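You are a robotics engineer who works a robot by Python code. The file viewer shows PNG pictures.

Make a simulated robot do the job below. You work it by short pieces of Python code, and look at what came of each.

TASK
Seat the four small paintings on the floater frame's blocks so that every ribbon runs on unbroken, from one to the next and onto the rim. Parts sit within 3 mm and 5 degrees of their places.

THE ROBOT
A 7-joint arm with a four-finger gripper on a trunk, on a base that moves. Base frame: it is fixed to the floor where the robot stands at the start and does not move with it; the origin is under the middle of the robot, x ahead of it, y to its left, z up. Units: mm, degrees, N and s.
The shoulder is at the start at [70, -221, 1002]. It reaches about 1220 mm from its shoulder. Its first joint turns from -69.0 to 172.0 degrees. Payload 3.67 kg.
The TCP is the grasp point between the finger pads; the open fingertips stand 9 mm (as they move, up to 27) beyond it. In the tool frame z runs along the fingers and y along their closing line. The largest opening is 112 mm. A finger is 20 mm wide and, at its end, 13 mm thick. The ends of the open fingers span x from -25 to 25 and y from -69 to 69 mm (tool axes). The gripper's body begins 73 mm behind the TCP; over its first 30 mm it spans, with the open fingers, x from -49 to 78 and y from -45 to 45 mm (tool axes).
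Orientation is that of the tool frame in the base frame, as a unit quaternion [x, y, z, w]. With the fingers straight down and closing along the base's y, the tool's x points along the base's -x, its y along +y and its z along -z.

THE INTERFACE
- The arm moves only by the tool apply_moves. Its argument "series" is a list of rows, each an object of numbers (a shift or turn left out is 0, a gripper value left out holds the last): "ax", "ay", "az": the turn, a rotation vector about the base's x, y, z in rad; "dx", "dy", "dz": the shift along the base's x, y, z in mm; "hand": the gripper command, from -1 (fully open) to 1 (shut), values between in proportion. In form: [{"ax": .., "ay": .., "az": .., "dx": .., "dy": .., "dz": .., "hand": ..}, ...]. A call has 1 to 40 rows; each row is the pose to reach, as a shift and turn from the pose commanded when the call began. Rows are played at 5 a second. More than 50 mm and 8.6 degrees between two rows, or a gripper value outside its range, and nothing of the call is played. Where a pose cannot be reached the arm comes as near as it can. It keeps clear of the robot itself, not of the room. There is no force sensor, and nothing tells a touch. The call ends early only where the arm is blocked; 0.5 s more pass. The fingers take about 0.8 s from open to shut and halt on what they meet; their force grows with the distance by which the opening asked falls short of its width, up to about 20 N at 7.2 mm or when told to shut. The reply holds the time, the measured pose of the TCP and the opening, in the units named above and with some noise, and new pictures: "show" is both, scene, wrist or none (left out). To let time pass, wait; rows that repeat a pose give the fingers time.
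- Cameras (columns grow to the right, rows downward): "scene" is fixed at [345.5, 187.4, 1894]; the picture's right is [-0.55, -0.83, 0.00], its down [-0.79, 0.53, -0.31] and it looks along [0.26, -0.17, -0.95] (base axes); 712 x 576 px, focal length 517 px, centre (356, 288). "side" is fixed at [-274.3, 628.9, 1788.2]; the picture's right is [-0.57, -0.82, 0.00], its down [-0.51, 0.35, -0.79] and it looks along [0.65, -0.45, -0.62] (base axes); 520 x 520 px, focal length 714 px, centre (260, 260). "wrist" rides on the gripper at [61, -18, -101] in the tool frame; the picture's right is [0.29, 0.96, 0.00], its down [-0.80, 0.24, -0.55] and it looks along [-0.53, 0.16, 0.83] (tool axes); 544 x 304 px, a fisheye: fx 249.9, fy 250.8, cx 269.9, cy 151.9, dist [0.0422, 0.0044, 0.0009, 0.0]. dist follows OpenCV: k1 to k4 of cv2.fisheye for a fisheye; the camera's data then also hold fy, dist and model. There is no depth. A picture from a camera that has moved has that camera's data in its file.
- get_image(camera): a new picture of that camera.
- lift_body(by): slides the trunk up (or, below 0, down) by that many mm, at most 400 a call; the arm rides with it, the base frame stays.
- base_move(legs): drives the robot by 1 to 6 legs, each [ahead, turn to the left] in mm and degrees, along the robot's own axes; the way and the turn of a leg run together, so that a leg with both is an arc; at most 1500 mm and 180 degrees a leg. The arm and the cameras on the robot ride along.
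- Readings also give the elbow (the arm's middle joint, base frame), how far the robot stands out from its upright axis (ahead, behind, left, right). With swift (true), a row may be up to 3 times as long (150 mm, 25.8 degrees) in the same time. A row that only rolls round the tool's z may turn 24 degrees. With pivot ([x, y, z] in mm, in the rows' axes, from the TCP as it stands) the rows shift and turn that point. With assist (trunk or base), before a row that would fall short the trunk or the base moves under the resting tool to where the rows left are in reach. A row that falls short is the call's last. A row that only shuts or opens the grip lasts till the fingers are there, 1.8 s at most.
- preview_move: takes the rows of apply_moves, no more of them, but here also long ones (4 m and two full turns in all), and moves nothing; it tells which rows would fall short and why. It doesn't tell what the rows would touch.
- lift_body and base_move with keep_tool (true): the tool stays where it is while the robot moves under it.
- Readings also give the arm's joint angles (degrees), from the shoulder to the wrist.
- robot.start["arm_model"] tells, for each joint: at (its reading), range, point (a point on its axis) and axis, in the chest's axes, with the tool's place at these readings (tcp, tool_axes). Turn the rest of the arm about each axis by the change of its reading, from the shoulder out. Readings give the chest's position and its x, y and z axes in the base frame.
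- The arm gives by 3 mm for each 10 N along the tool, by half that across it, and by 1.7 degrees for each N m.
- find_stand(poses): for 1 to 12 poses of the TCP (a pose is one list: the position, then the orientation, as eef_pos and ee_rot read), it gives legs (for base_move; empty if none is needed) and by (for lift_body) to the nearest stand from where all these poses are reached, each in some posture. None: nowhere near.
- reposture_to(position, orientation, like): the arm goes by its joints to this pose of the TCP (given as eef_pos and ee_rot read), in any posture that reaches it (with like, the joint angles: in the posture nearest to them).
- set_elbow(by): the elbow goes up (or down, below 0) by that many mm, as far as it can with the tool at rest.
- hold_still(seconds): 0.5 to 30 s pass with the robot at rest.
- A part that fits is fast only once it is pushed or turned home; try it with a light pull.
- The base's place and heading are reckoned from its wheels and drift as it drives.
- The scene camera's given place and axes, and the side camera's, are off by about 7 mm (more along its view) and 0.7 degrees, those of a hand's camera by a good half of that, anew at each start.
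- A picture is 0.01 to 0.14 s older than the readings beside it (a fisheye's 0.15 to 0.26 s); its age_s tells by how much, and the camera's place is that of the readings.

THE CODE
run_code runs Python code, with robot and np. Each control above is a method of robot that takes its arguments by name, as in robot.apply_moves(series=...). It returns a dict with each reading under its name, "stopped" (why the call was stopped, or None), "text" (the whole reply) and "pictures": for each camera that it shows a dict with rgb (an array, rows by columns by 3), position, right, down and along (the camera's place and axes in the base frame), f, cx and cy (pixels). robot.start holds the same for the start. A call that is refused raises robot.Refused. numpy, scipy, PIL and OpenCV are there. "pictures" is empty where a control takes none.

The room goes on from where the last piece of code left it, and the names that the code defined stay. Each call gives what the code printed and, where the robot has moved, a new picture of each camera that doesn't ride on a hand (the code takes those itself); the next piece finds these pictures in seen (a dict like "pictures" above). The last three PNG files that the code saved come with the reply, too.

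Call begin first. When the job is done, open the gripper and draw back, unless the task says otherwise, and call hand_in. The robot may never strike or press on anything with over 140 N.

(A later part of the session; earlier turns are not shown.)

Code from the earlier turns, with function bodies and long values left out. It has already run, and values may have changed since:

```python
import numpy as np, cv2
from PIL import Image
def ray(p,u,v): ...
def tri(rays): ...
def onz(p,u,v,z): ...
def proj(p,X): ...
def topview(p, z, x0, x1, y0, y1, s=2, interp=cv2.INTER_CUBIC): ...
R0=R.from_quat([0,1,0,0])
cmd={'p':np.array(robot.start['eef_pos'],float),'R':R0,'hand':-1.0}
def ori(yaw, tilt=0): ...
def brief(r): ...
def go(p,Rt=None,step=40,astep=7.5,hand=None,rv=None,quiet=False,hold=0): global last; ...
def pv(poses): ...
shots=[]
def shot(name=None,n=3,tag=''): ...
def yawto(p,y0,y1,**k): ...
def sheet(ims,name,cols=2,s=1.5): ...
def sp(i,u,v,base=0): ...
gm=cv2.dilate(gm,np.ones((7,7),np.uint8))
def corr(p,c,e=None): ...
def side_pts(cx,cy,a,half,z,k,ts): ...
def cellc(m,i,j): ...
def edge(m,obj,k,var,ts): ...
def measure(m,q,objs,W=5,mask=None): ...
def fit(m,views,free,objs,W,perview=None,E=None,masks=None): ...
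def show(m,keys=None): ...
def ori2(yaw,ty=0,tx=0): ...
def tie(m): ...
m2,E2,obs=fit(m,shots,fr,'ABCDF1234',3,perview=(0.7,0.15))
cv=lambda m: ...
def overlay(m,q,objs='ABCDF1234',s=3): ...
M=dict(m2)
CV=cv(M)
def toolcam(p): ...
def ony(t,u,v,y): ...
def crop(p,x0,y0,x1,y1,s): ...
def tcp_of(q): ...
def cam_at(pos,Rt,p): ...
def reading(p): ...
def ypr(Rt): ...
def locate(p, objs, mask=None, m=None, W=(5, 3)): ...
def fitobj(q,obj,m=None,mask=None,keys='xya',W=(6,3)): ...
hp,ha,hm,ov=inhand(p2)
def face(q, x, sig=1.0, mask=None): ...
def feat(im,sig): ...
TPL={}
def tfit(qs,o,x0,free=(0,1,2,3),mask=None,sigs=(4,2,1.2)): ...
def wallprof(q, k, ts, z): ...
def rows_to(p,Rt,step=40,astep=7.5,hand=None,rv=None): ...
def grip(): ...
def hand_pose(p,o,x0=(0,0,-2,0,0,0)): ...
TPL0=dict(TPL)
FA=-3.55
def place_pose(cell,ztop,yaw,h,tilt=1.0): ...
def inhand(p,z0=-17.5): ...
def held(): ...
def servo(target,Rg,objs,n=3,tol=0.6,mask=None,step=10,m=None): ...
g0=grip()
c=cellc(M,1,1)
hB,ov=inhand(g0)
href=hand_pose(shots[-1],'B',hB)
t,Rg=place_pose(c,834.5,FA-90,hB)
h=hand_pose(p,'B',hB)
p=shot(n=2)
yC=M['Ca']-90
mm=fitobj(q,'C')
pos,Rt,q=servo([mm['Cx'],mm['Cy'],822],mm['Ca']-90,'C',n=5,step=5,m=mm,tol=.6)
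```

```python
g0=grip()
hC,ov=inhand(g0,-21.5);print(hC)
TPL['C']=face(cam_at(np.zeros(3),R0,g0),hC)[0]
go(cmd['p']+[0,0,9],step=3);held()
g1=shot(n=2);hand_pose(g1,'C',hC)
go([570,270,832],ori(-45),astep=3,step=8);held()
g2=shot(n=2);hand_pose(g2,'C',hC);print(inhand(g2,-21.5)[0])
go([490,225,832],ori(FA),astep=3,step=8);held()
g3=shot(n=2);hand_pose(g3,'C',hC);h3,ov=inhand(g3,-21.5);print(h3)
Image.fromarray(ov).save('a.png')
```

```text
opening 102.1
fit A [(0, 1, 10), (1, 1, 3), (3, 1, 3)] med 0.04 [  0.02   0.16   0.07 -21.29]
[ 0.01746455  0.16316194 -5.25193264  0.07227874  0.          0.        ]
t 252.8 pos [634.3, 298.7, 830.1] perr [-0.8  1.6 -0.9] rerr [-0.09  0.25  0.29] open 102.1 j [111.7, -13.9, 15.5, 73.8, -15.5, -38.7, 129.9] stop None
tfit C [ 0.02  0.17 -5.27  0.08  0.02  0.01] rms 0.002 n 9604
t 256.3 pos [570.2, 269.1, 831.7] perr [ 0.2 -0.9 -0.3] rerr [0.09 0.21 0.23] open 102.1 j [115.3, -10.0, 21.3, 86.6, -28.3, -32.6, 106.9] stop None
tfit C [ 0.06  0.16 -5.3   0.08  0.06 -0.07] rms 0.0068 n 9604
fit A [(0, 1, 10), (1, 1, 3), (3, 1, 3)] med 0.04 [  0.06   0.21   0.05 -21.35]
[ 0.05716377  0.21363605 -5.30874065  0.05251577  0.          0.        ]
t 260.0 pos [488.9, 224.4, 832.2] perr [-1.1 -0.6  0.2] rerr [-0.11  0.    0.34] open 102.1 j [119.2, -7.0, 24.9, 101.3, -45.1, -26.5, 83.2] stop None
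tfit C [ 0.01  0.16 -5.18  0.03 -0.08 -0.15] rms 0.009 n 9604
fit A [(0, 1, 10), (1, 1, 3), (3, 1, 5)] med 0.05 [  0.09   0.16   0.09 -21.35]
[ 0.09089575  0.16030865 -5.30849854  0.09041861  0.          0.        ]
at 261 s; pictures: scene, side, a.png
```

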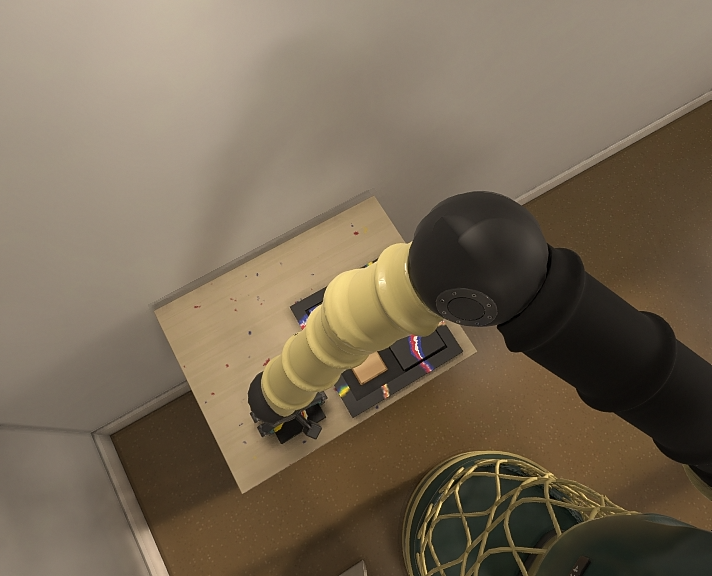

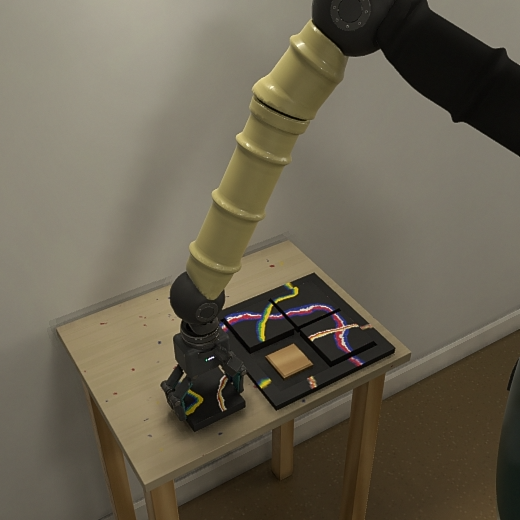

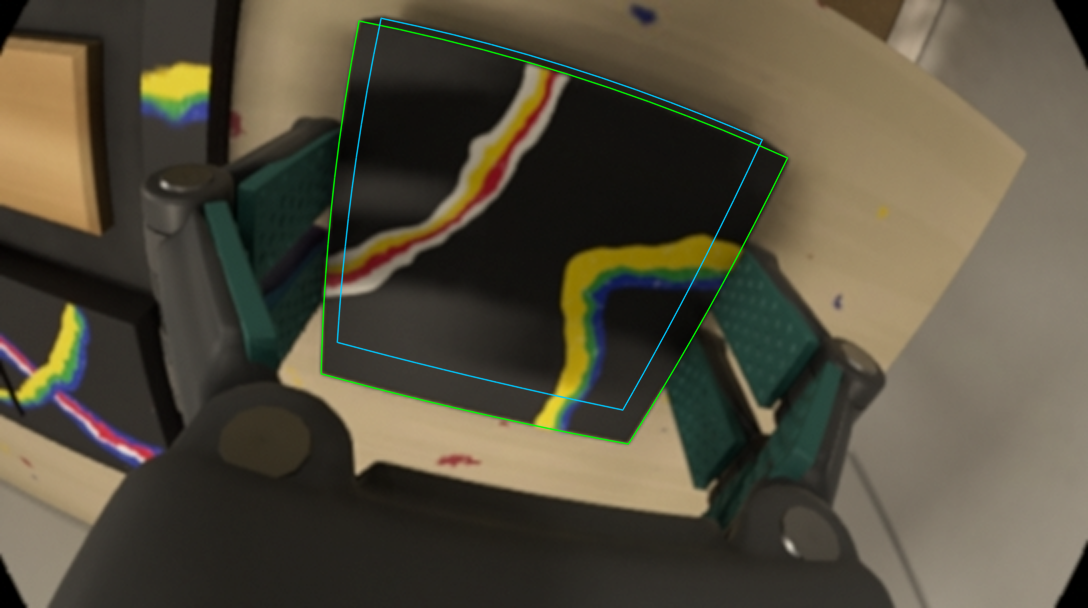

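```python
hC=np.array([.05,.17,-5.3,.08,0,0])
c=cellc(M,-1,1)
go([c[0]+10,210,849],step=5);held()
go([c[0],c[1],849],step=8);held()
p=shot(n=2);hand_pose(p,'C',hC)
t,Rg=place_pose(c,835.7,FA,hC);print(t,ypr(Rg))
pos,Rt,q=servo(t,Rg,'F',n=5,tol=.5,mask=hm,step=3)
href=hand_pose(shots[-1],'C',hC)
Image.fromarray(overlay(M,q,'3F')).save('a.png')
```

```text
t 262.0 pos [489.1, 210.5, 849.2] perr [-0.8  0.5  0.2] rerr [-0.11  0.12  0.23] open 102.1 j [121.2, -5.7, 24.8, 103.5, -44.8, -26.4, 82.4] stop None
t 266.7 pos [479.6, 49.8, 849.3] perr [-0.3  0.2  0.3] rerr [-0.11  0.12  0.23] open 102.1 j [126.5, 0.2, 13.5, 118.3, -51.4, -14.2, 81.3] stop None
tfit C [ 0.05  0.18 -5.3   0.12  0.01  0.18] rms 0.0082 n 9604
[479.86763505  49.40509482 841.        ] [-3.63  0.    0.  ]
locate: edges [('F', 1, 7), ('F', 3, 14)] med 0.1 corr [ 0.02  0.52 -0.54  0.02 -0.02  0.07]
 at [478.8  50.5 848.6] [-3.26  0.02 -0.09] err [ 1.  -1.1 -7.6]
locate: edges [('F', 1, 5), ('F', 3, 22)] med 0.05 corr [-0.02 -0.37 -0.09 -0.01 -0.03  0.01]
 at [479.9  48.8 840.4] [-3.32  0.03 -0.12] err [-0.   0.6  0.6]
locate: edges [('F', 1, 5), ('F', 3, 22)] med 0.04 corr [-0.01 -0.15 -0.15 -0.   -0.01  0.02]
 at [479.7  48.9 840.9] [-3.78  0.01 -0.04] err [0.1 0.5 0.1]
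tfit C [ 0.02  0.17 -5.24  0.1  -0.02  0.15] rms 0.0081 n 9604
at 271 s; pictures: scene, side, a.png
```

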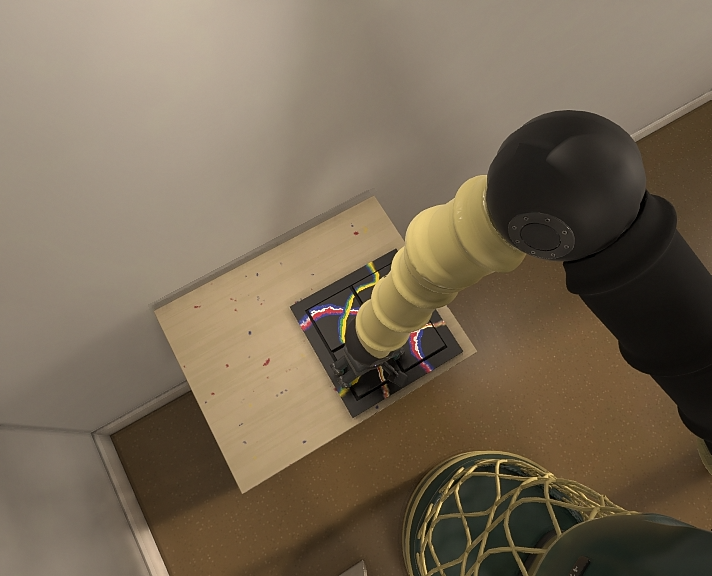

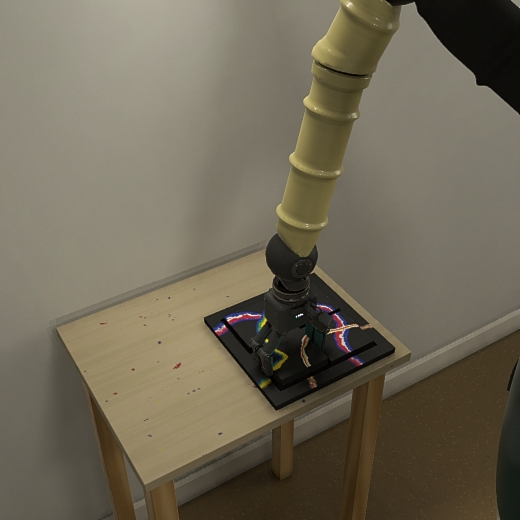

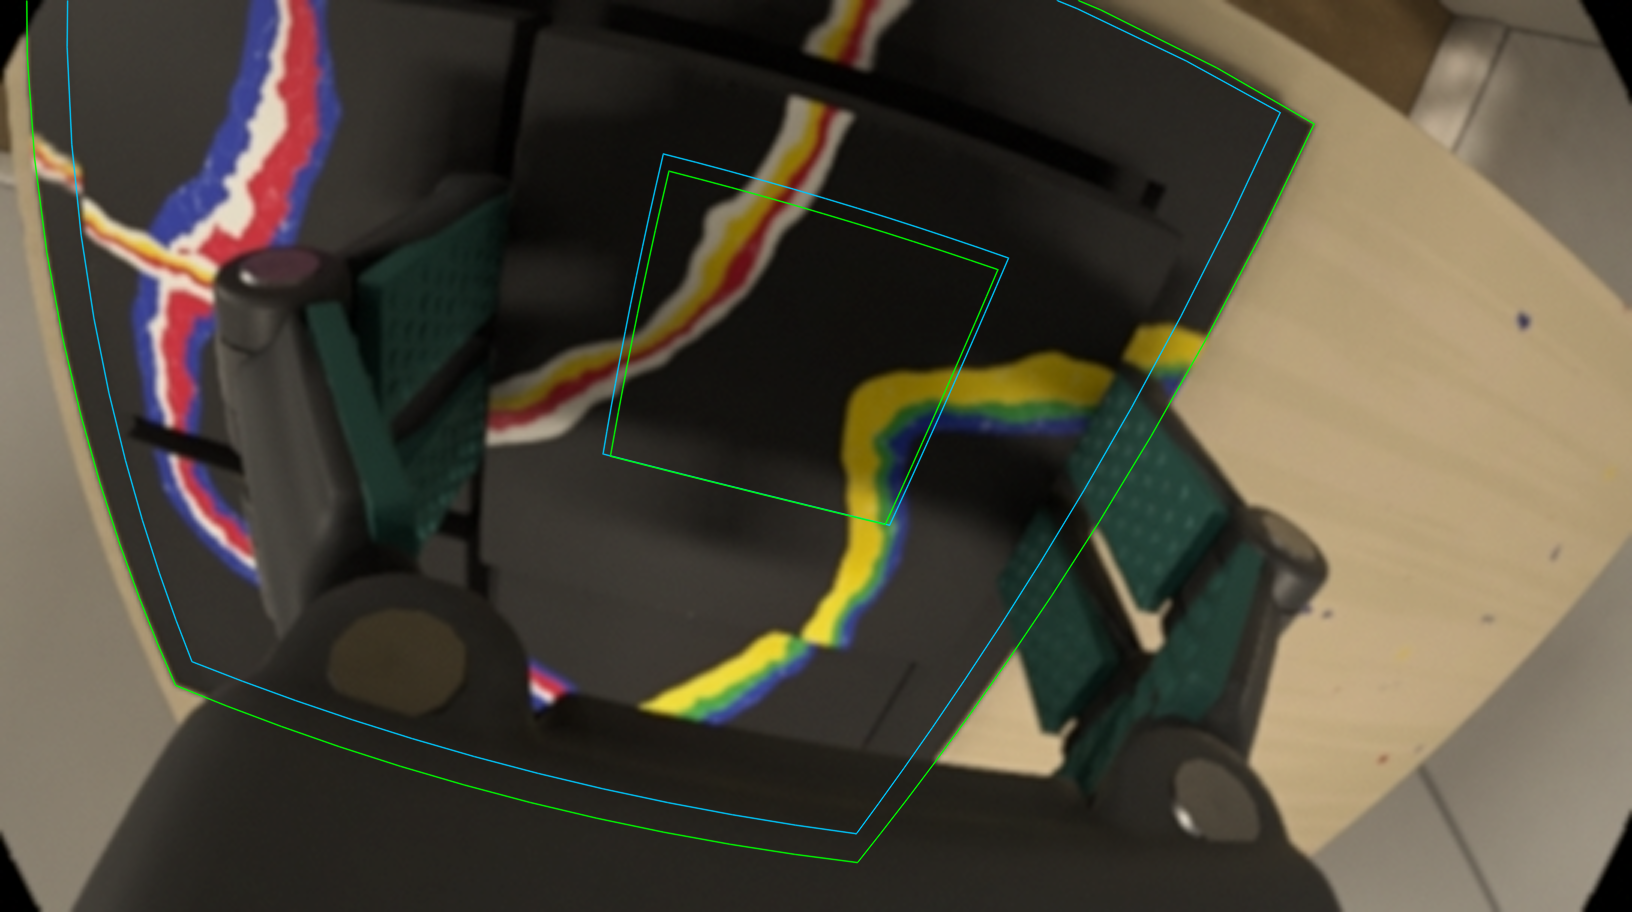

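```python
tfit(q,'A',[473.3,-60.1,822.3,176.5,0,0],free=(0,1,3),mask=hm,sigs=(2,1.2))
go(cmd['p']+[0,0.3,836.3-pos[2]],step=1.0,hold=2)
p=shot(n=2);pos,Rt,q=locate(p,'F',hm);print(pos.round(1),ypr(Rt).round(2),'target',t.round(1));h=hand_pose(p,'C',hC)
tfit(q,'A',[473.3,-60.1,822.3,176.5,0,0],free=(0,1,3),mask=hm,sigs=(2,1.2))
Image.fromarray(overlay(M,q,'F')).save('a.png')
```

```text
tfit A [474.68 -61.06 822.3  176.98   0.     0.  ] rms 0.0136 n 3317
t 272.3 pos [480.7, 49.8, 837.9] perr [0.1 0.3 0.7] rerr [-0.24 -0.08  0.18] open 102.1 j [125.4, -0.7, 12.8, 117.7, -51.1, -13.2, 81.6] stop None
locate: edges [('F', 1, 5), ('F', 3, 21)] med 0.05 corr [-0.02 -0.52 -1.01 -0.   -0.02  0.02]
[480.4  49.6 837.3] [-3.76 -0.04 -0.17] target [479.9  49.4 841. ]
tfit C [ 0.05  0.18 -5.3   0.12  0.03  0.13] rms 0.0081 n 9604
tfit A [474.59 -61.21 822.3  176.91   0.     0.  ] rms 0.0135 n 3408
at 273 s; pictures: scene, side, a.png
```

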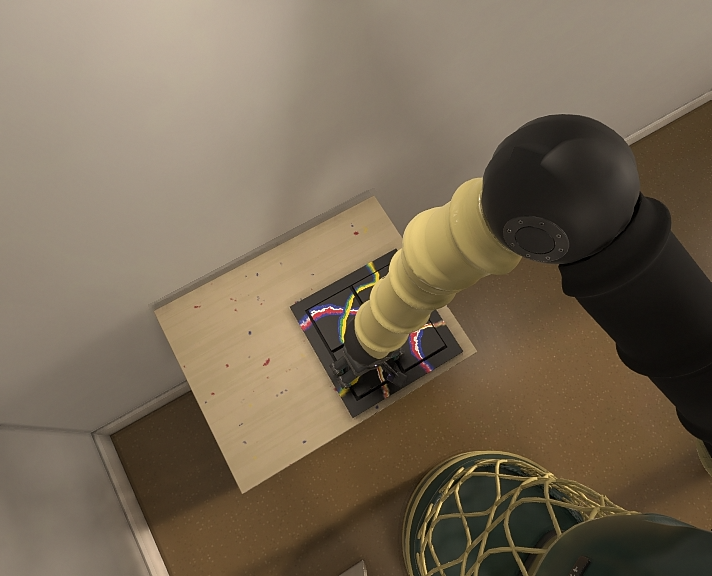

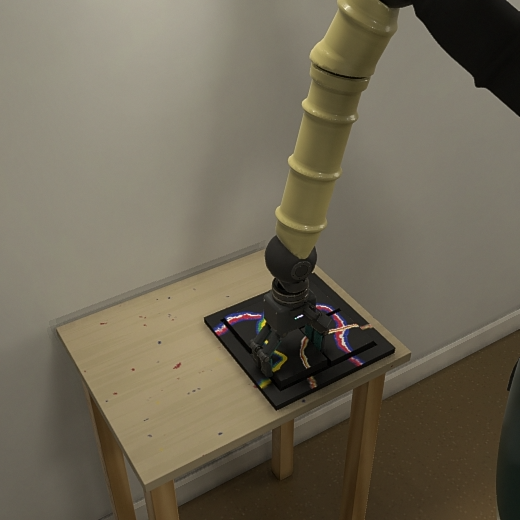

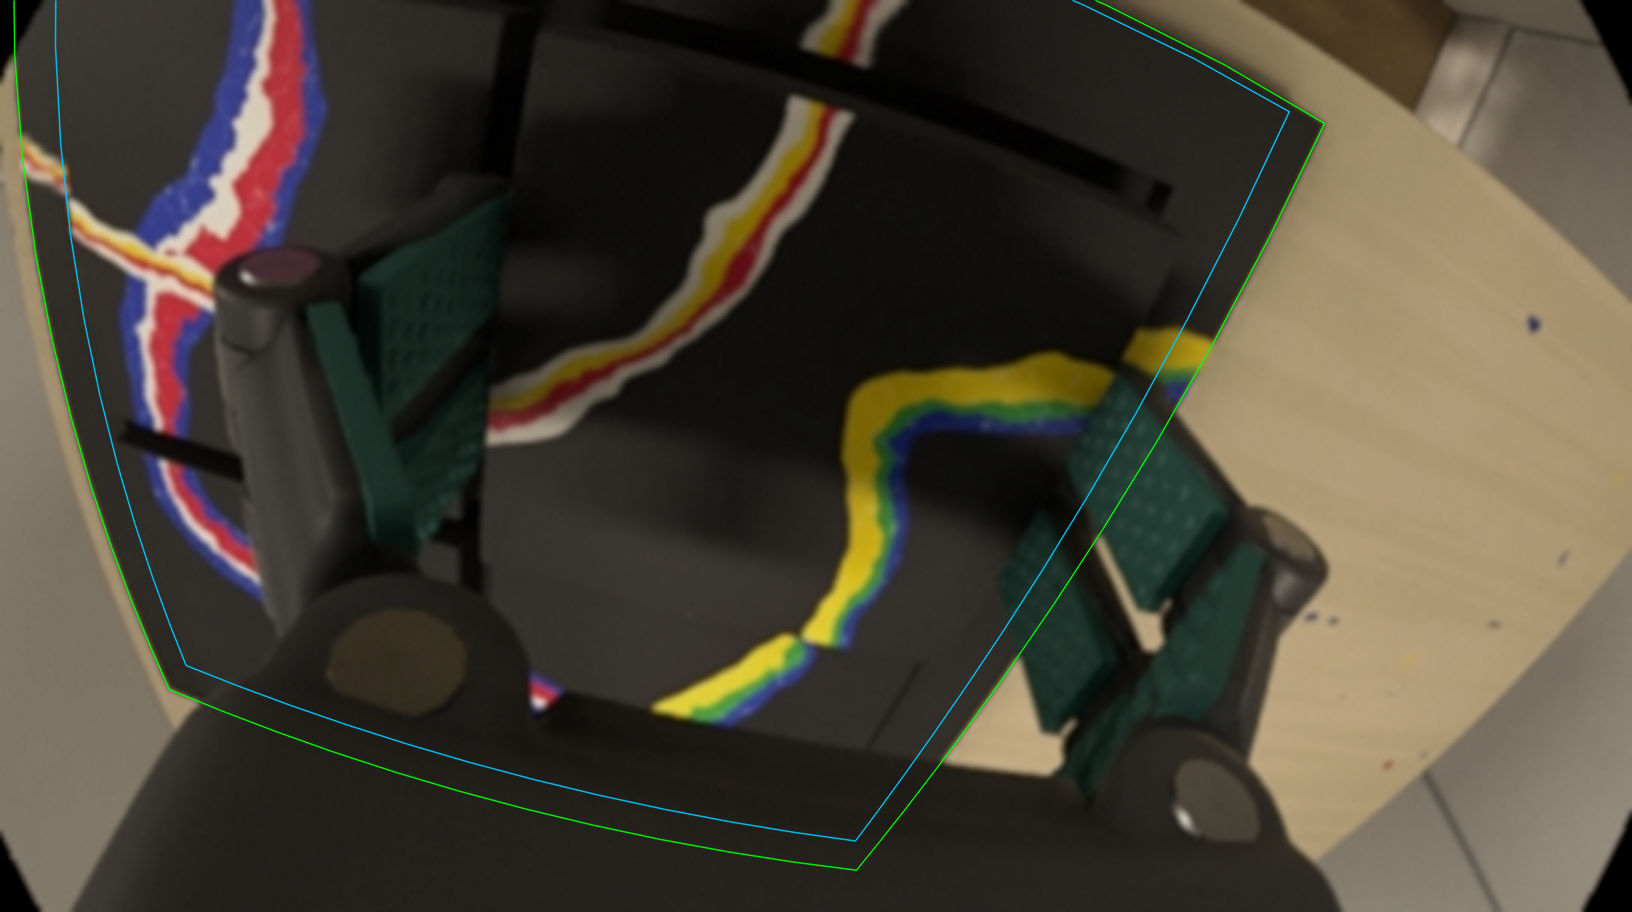

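```python
go(cmd['p']+[0,0,-1.3],hold=2)
p=shot(n=2);pos,Rt,q=locate(p,'F',hm);print(pos.round(1),ypr(Rt).round(2));h=hand_pose(p,'C',hC)
go(cmd['p'],hand=-1,hold=4)
go(cmd['p']+[0,0,35],step=8)
p=shot(n=2);pos,Rt,q=locate(p,'F')
xC=tfit(q,'C',[c[0],c[1],823,FA,0,0],free=range(6),mask=gm,sigs=(2,1.2));print('cell',c)
Image.fromarray(overlay(M,q,'F')).save('a.png')
```

```text
t 273.6 pos [480.9, 49.7, 837.6] perr [0.3 0.2 1.7] rerr [-0.58  0.05  0.18] open 102.1 j [125.3, -0.8, 12.8, 117.6, -51.0, -13.4, 81.7] stop None
locate: edges [('F', 1, 5), ('F', 3, 21)] med 0.05 corr [-0.02 -0.46 -0.49 -0.01 -0.02  0.02]
[480.9  49.9 836.9] [-3.79 -0.08 -0.46]
tfit C [ 0.04  0.18 -5.27  0.09 -0.01  0.1 ] rms 0.0081 n 9604
t 275.6 pos [479.9, 50.3, 835.4] perr [-0.7  0.8 -0.5] rerr [-0.34  0.5   0.18] open 112.2 j [125.0, 0.0, 13.0, 117.4, -51.0, -13.7, 81.2] stop None
t 277.1 pos [479.6, 50.4, 869.9] perr [-1.   0.9 -1. ] rerr [-0.34  0.39  0.18] open 112.2 j [128.4, 2.4, 14.8, 118.9, -50.4, -17.0, 80.1] stop None
locate: edges [('F', 1, 11), ('F', 3, 10)] med 0.09 corr [-0.01 -0.13 -0.35  0.   -0.01  0.03]
tfit C [479.51  50.14 820.99  -3.68   0.37  -0.32] rms 0.0089 n 9604
cell [479.92829795  49.57158809]
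at 278 s; pictures: scene, side, a.png
```

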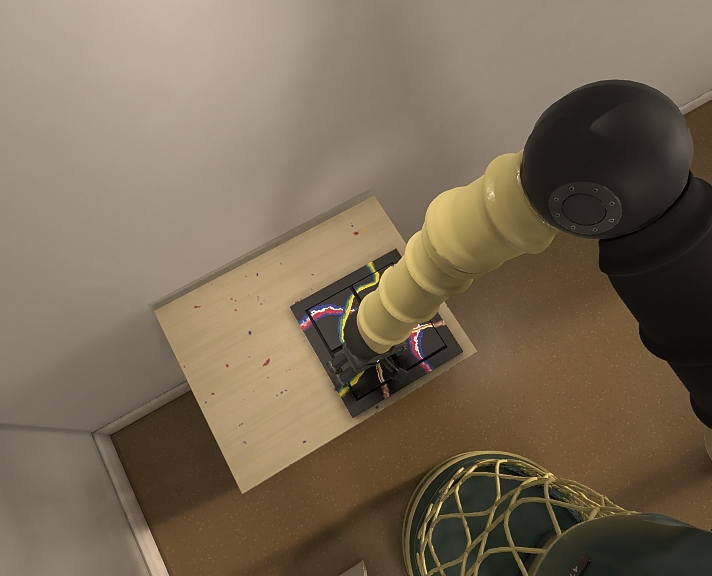

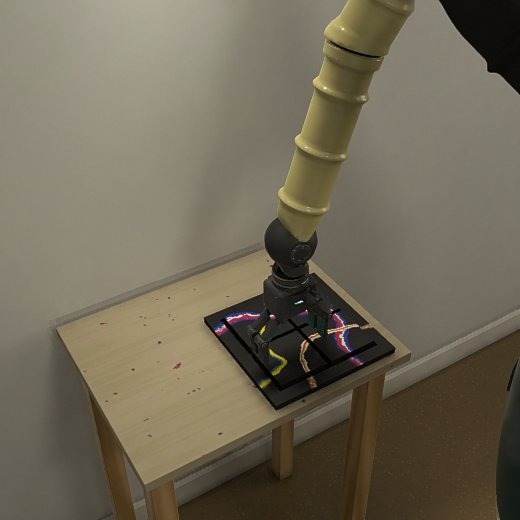

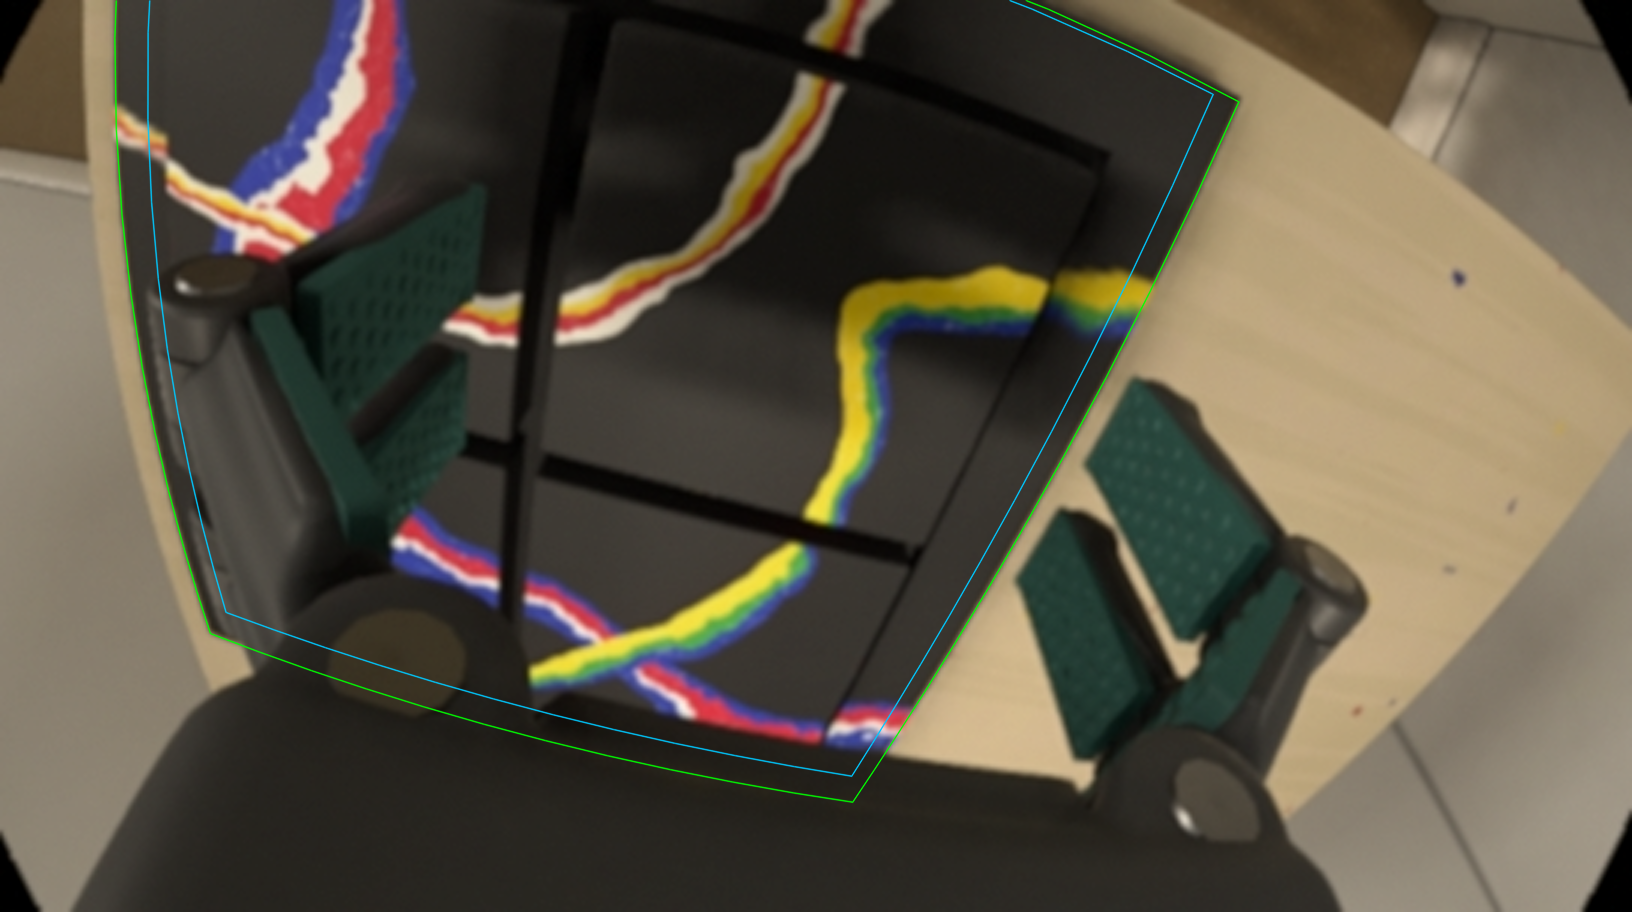

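```python
go([480,20,950],ori(0));v=[shot()]
yawto([530,-60,950],0,90);v.append(shot())
yawto([580,-10,950],90,170);v.append(shot())
yawto([545,-10,960],170,0);go(cmd['p'],ori2(0,25));v.append(shot())
qs=[locate(p,'F')[2] for p in v]
TPLc=dict(TPL);TPL.update(TPL0)
for o,(i,j),a in [('A',(-1,-1),180),('D',(1,-1),180),('B',(1,1),-90),('C',(-1,1),90)]:
    c=cellc(M,i,j);x=tfit(qs,o,[c[0],c[1],822,FA+a,0,0],free=range(6),mask=gm,sigs=(2,1.2))
    print('  ',o,'off',(x[:2]-c).round(1),'top',x[2].round(1),'turn',(x[3]-FA-a).round(1),'tilt',x[4:].round(1))
Image.fromarray(topview(qs[3],822,380,685,-160,145,3.2)).save('a.png')
```

```text
t 278.7 pos [479.5, 19.2, 949.0] perr [-0.5 -0.8 -1. ] rerr [0.   0.   0.34] open 112.2 j [136.7, 10.1, 16.8, 123.5, -51.6, -24.2, 73.9] stop None
t 282.2 pos [528.1, -60.7, 951.3] perr [-1.9 -0.7  1.3] rerr [-0.08 -0.41  0.49] open 112.2 j [132.5, 33.6, 23.3, 122.0, -73.2, -41.6, -11.2] stop None
t 285.6 pos [577.3, -10.7, 949.6] perr [-2.7 -0.7 -0.4] rerr [ 0.44 -0.27  0.02] open 112.2 j [122.9, 36.3, 36.4, 113.0, -74.6, -51.5, -91.8] stop None
t 291.1 pos [544.7, -8.7, 958.7] perr [-0.3  1.3 -1.3] rerr [0.   0.11 0.23] open 112.2 j [136.2, 13.9, 13.8, 117.3, -44.8, -28.1, 61.1] stop None
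t 292.9 pos [543.4, -9.4, 959.9] perr [-1.6  0.6 -0.1] rerr [-0.15  0.07  0.39] open 112.2 j [126.2, 25.3, 24.2, 104.1, -30.5, -57.1, 45.5] stop None
locate: edges [('F', 0, 21), ('F', 1, 24), ('F', 2, 3), ('F', 3, 7)] med 0.09 corr [-0.22 -0.83  0.94 -0.02  0.01  0.04]
locate: edges [('F', 0, 4), ('F', 1, 21), ('F', 2, 12)] med 0.1 corr [ 0.06 -0.12 -0.72  0.02  0.    0.13]
locate: edges [('F', 0, 4), ('F', 1, 4), ('F', 2, 12), ('F', 3, 12)] med 0.12 corr [ 0.37 -0.25 -0.57 -0.02 -0.03 -0.01]
locate: edges [('F', 1, 10), ('F', 2, 12), ('F', 3, 6)] med 0.06 corr [ 0.68  0.26  0.02  0.01 -0.03  0.  ]
tfit A [473.83 -59.99 823.66 176.84   0.02   0.36] rms 0.0098 n 35514
   A off [0.9 0. ] top 823.7 turn 0.4 tilt [0.  0.4]
tfit D [584.32 -67.   824.22 176.36   0.21  -0.29] rms 0.0148 n 29169
   D off [ 1.8 -0. ] top 824.2 turn -0.1 tilt [ 0.2 -0.3]
tfit B [589.96  43.1  823.84 -93.58  -0.26  -0.57] rms 0.0104 n 34973
   B off [0.4 0.5] top 823.8 turn -0.0 tilt [-0.3 -0.6]
tfit C [480.3   49.33 823.67  86.15   0.7   -0.28] rms 0.0074 n 37636
   C off [ 0.4 -0.2] top 823.7 turn -0.3 tilt [ 0.7 -0.3]
at 294 s; pictures: scene, side, a.png
```

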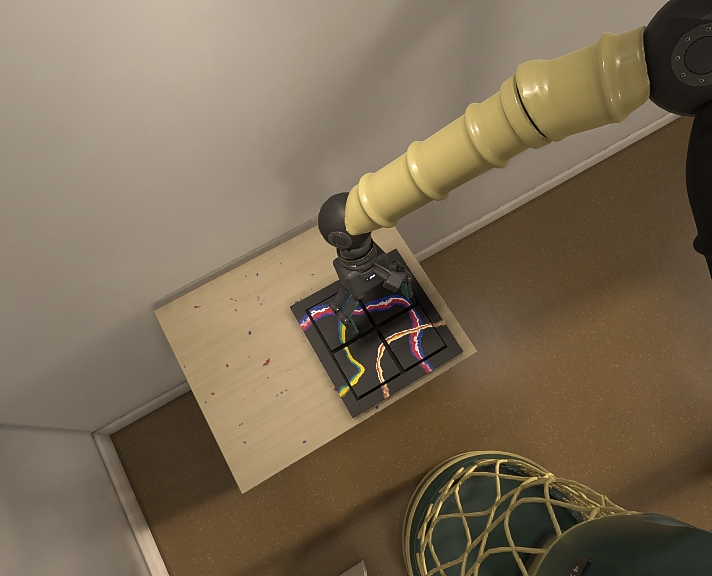

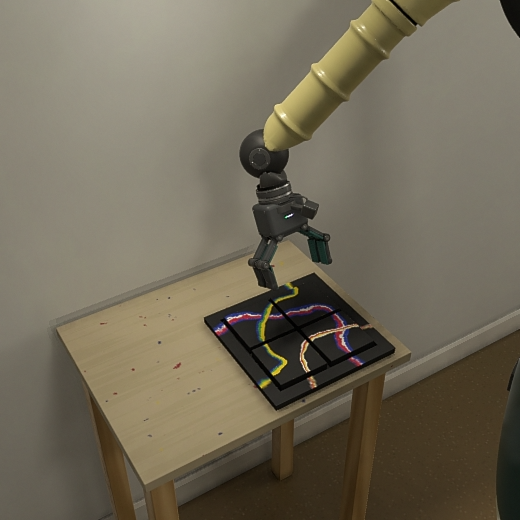

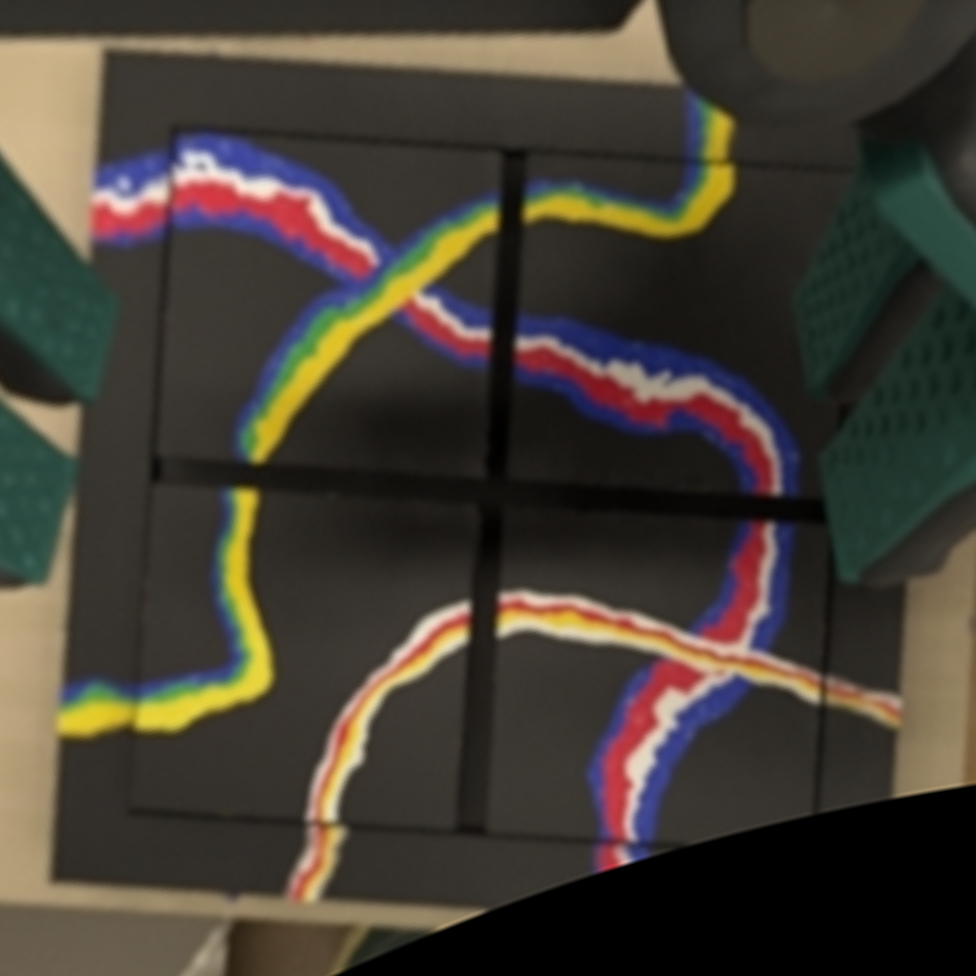

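```python
for o,ids in dict(D=[0,6,9,14,16],C=[7,8,9],A=[10,11,15],B=[5,12,13]).items():
    tfit([corr(shots[i],CV,E2[i]) for i in ids],o,[M[o+'x'],M[o+'y'],817,M[o+'a'],0,0],free=range(6),mask=gm,sigs=(2,1.2))
# well depth by area of the dark band (blur-free)
for i,k,ts in [(0,0,np.linspace(-.2,.3,30)),(3,0,np.linspace(-.2,.3,30)),(17,0,np.linspace(-.2,.3,30)),(2,2,np.linspace(-.2,.2,30)),(1,1,np.linspace(-.3,.3,30))]:
    q=corr(shots[i],CV,E2[i]);hs,pr=wallprof(q,k,ts,M['zt']+M['Fh']);print(i,pr[:70:3].round())
go([560,-120,1060],ori(0),step=30)
go([560,-330,1100],step=35)
Image.fromarray(robot.get_image(camera='side')['pictures']['side']['rgb'][250:430,190:420]).resize((1380,1080),Image.BICUBIC).save('a.png')
Image.fromarray(topview(robot.get_image(camera='scene')['pictures']['scene'],817,370,700,-170,160,3)).save('b.png')
```

```text
tfit D [473.46 206.35 818.16  -7.94  -0.08   0.01] rms 0.0145 n 43543
tfit C [634.08 298.11 817.86  10.7    0.45   0.24] rms 0.0037 n 25800
tfit A [744.56  68.48 817.64  -5.52   0.57  -0.32] rms 0.0135 n 23977
tfit B [ 727.95 -109.96  818.07   -0.44    0.2    -0.06] rms 0.006 n 28633
0 [149. 147. 143. 136. 125. 110.  93.  76.  61.  50.  46.  48.  56.  70.
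  87. 105. 123. 137. 148. 155. 158. 160. 160. 160.]
3 [144. 136. 124. 109.  91.  74.  59.  48.  42.  40.  40.  43.  49.  59.
  73.  90. 107. 123. 136. 145. 150. 153. 154. 154.]
17 [107.  94.  81.  69.  58.  50.  44.  41.  41.  43.  47.  53.  61.  71.
  82.  94. 106. 116. 126. 133. 139. 143. 145. 147.]
2 [128. 125. 122. 115. 106.  93.  77.  62.  52.  43.  44.  48.  56.  66.
  77.  89. 101. 109. 116. 120. 121. 122. 122. 121.]
1 [166. 164. 160. 154. 145. 132. 116.  99.  84.  73.  66.  65.  69.  78.
  90. 103. 116. 128. 136. 142. 145. 146. 146. 146.]
t 295.7 pos [556.2, -122.5, 1061.4] perr [-3.8 -2.5  1.4] rerr [-0.34  0.    0.11] open 112.2 j [150.0, 27.8, 8.9, 120.7, -47.6, -40.6, 52.8] stop None
t 298.3 pos [559.7, -328.9, 1100.9] perr [-0.3  1.1  0.9] rerr [-0.34  0.    0.11] open 112.2 j [168.0, 42.1, -10.9, 120.1, -52.9, -49.9, 35.8] stop None
at 298 s; pictures: scene, side, a.png, b.png
```

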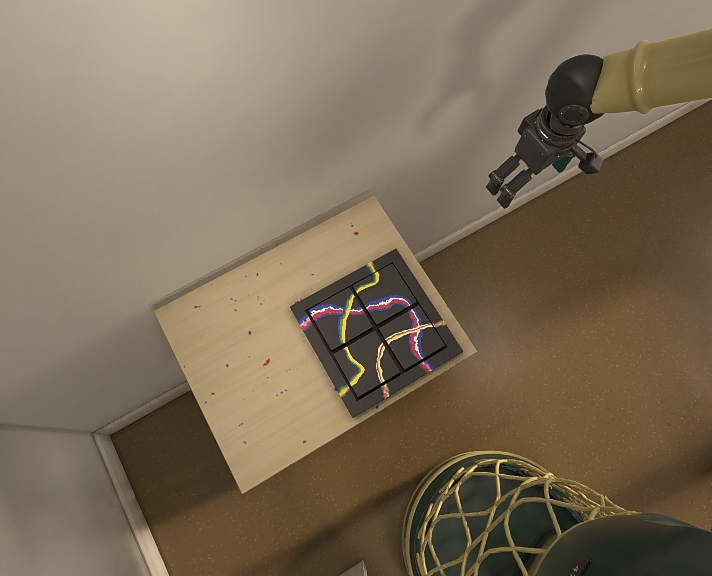

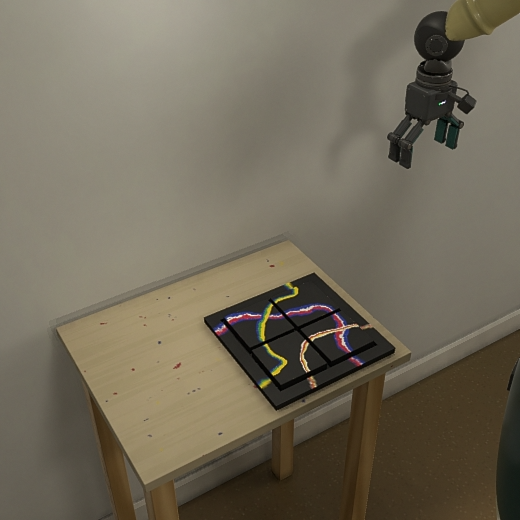

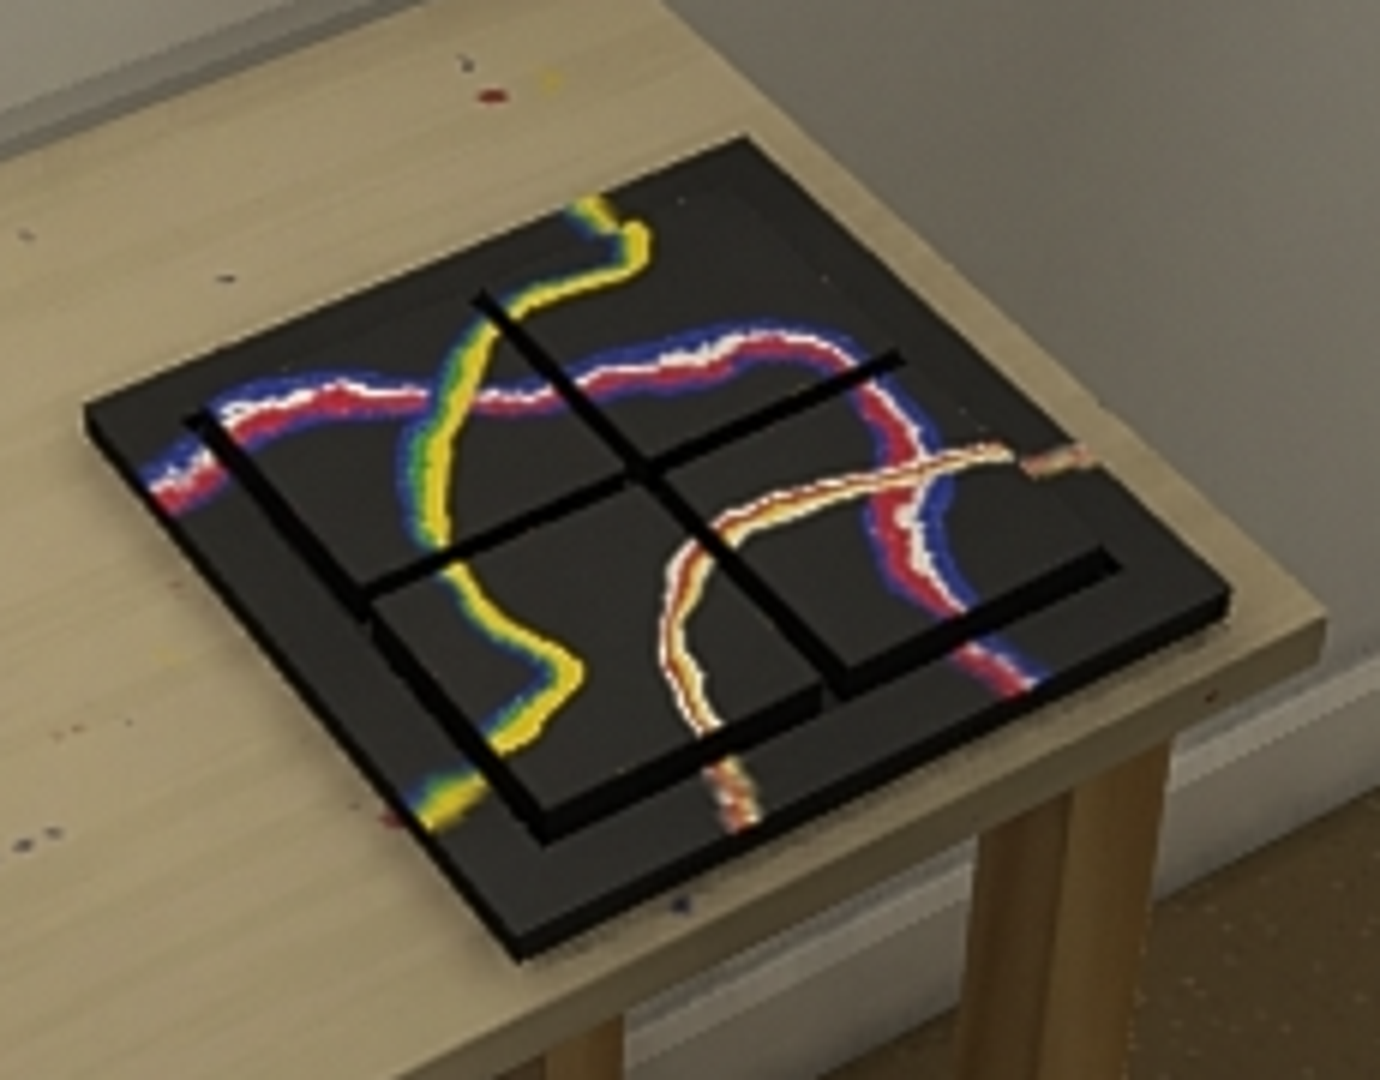

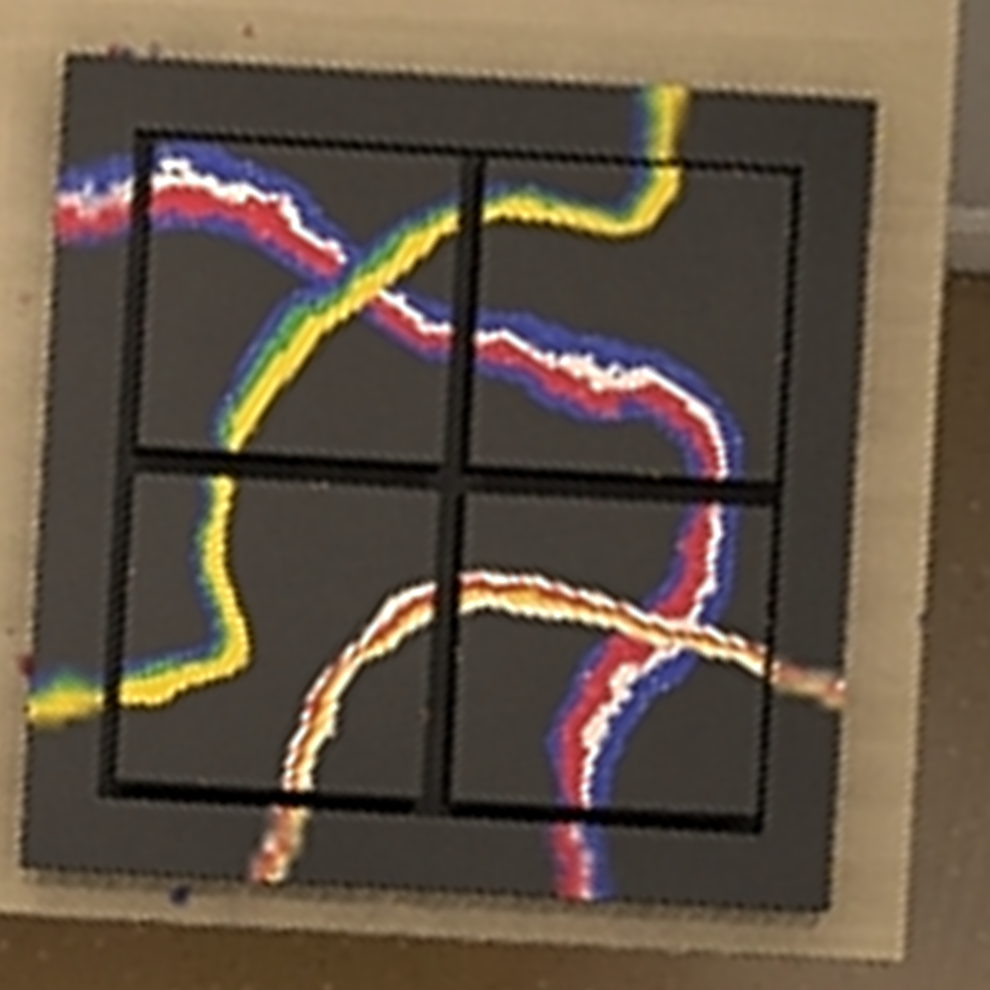

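Request:
hand_in()

```text
Handed in.
```

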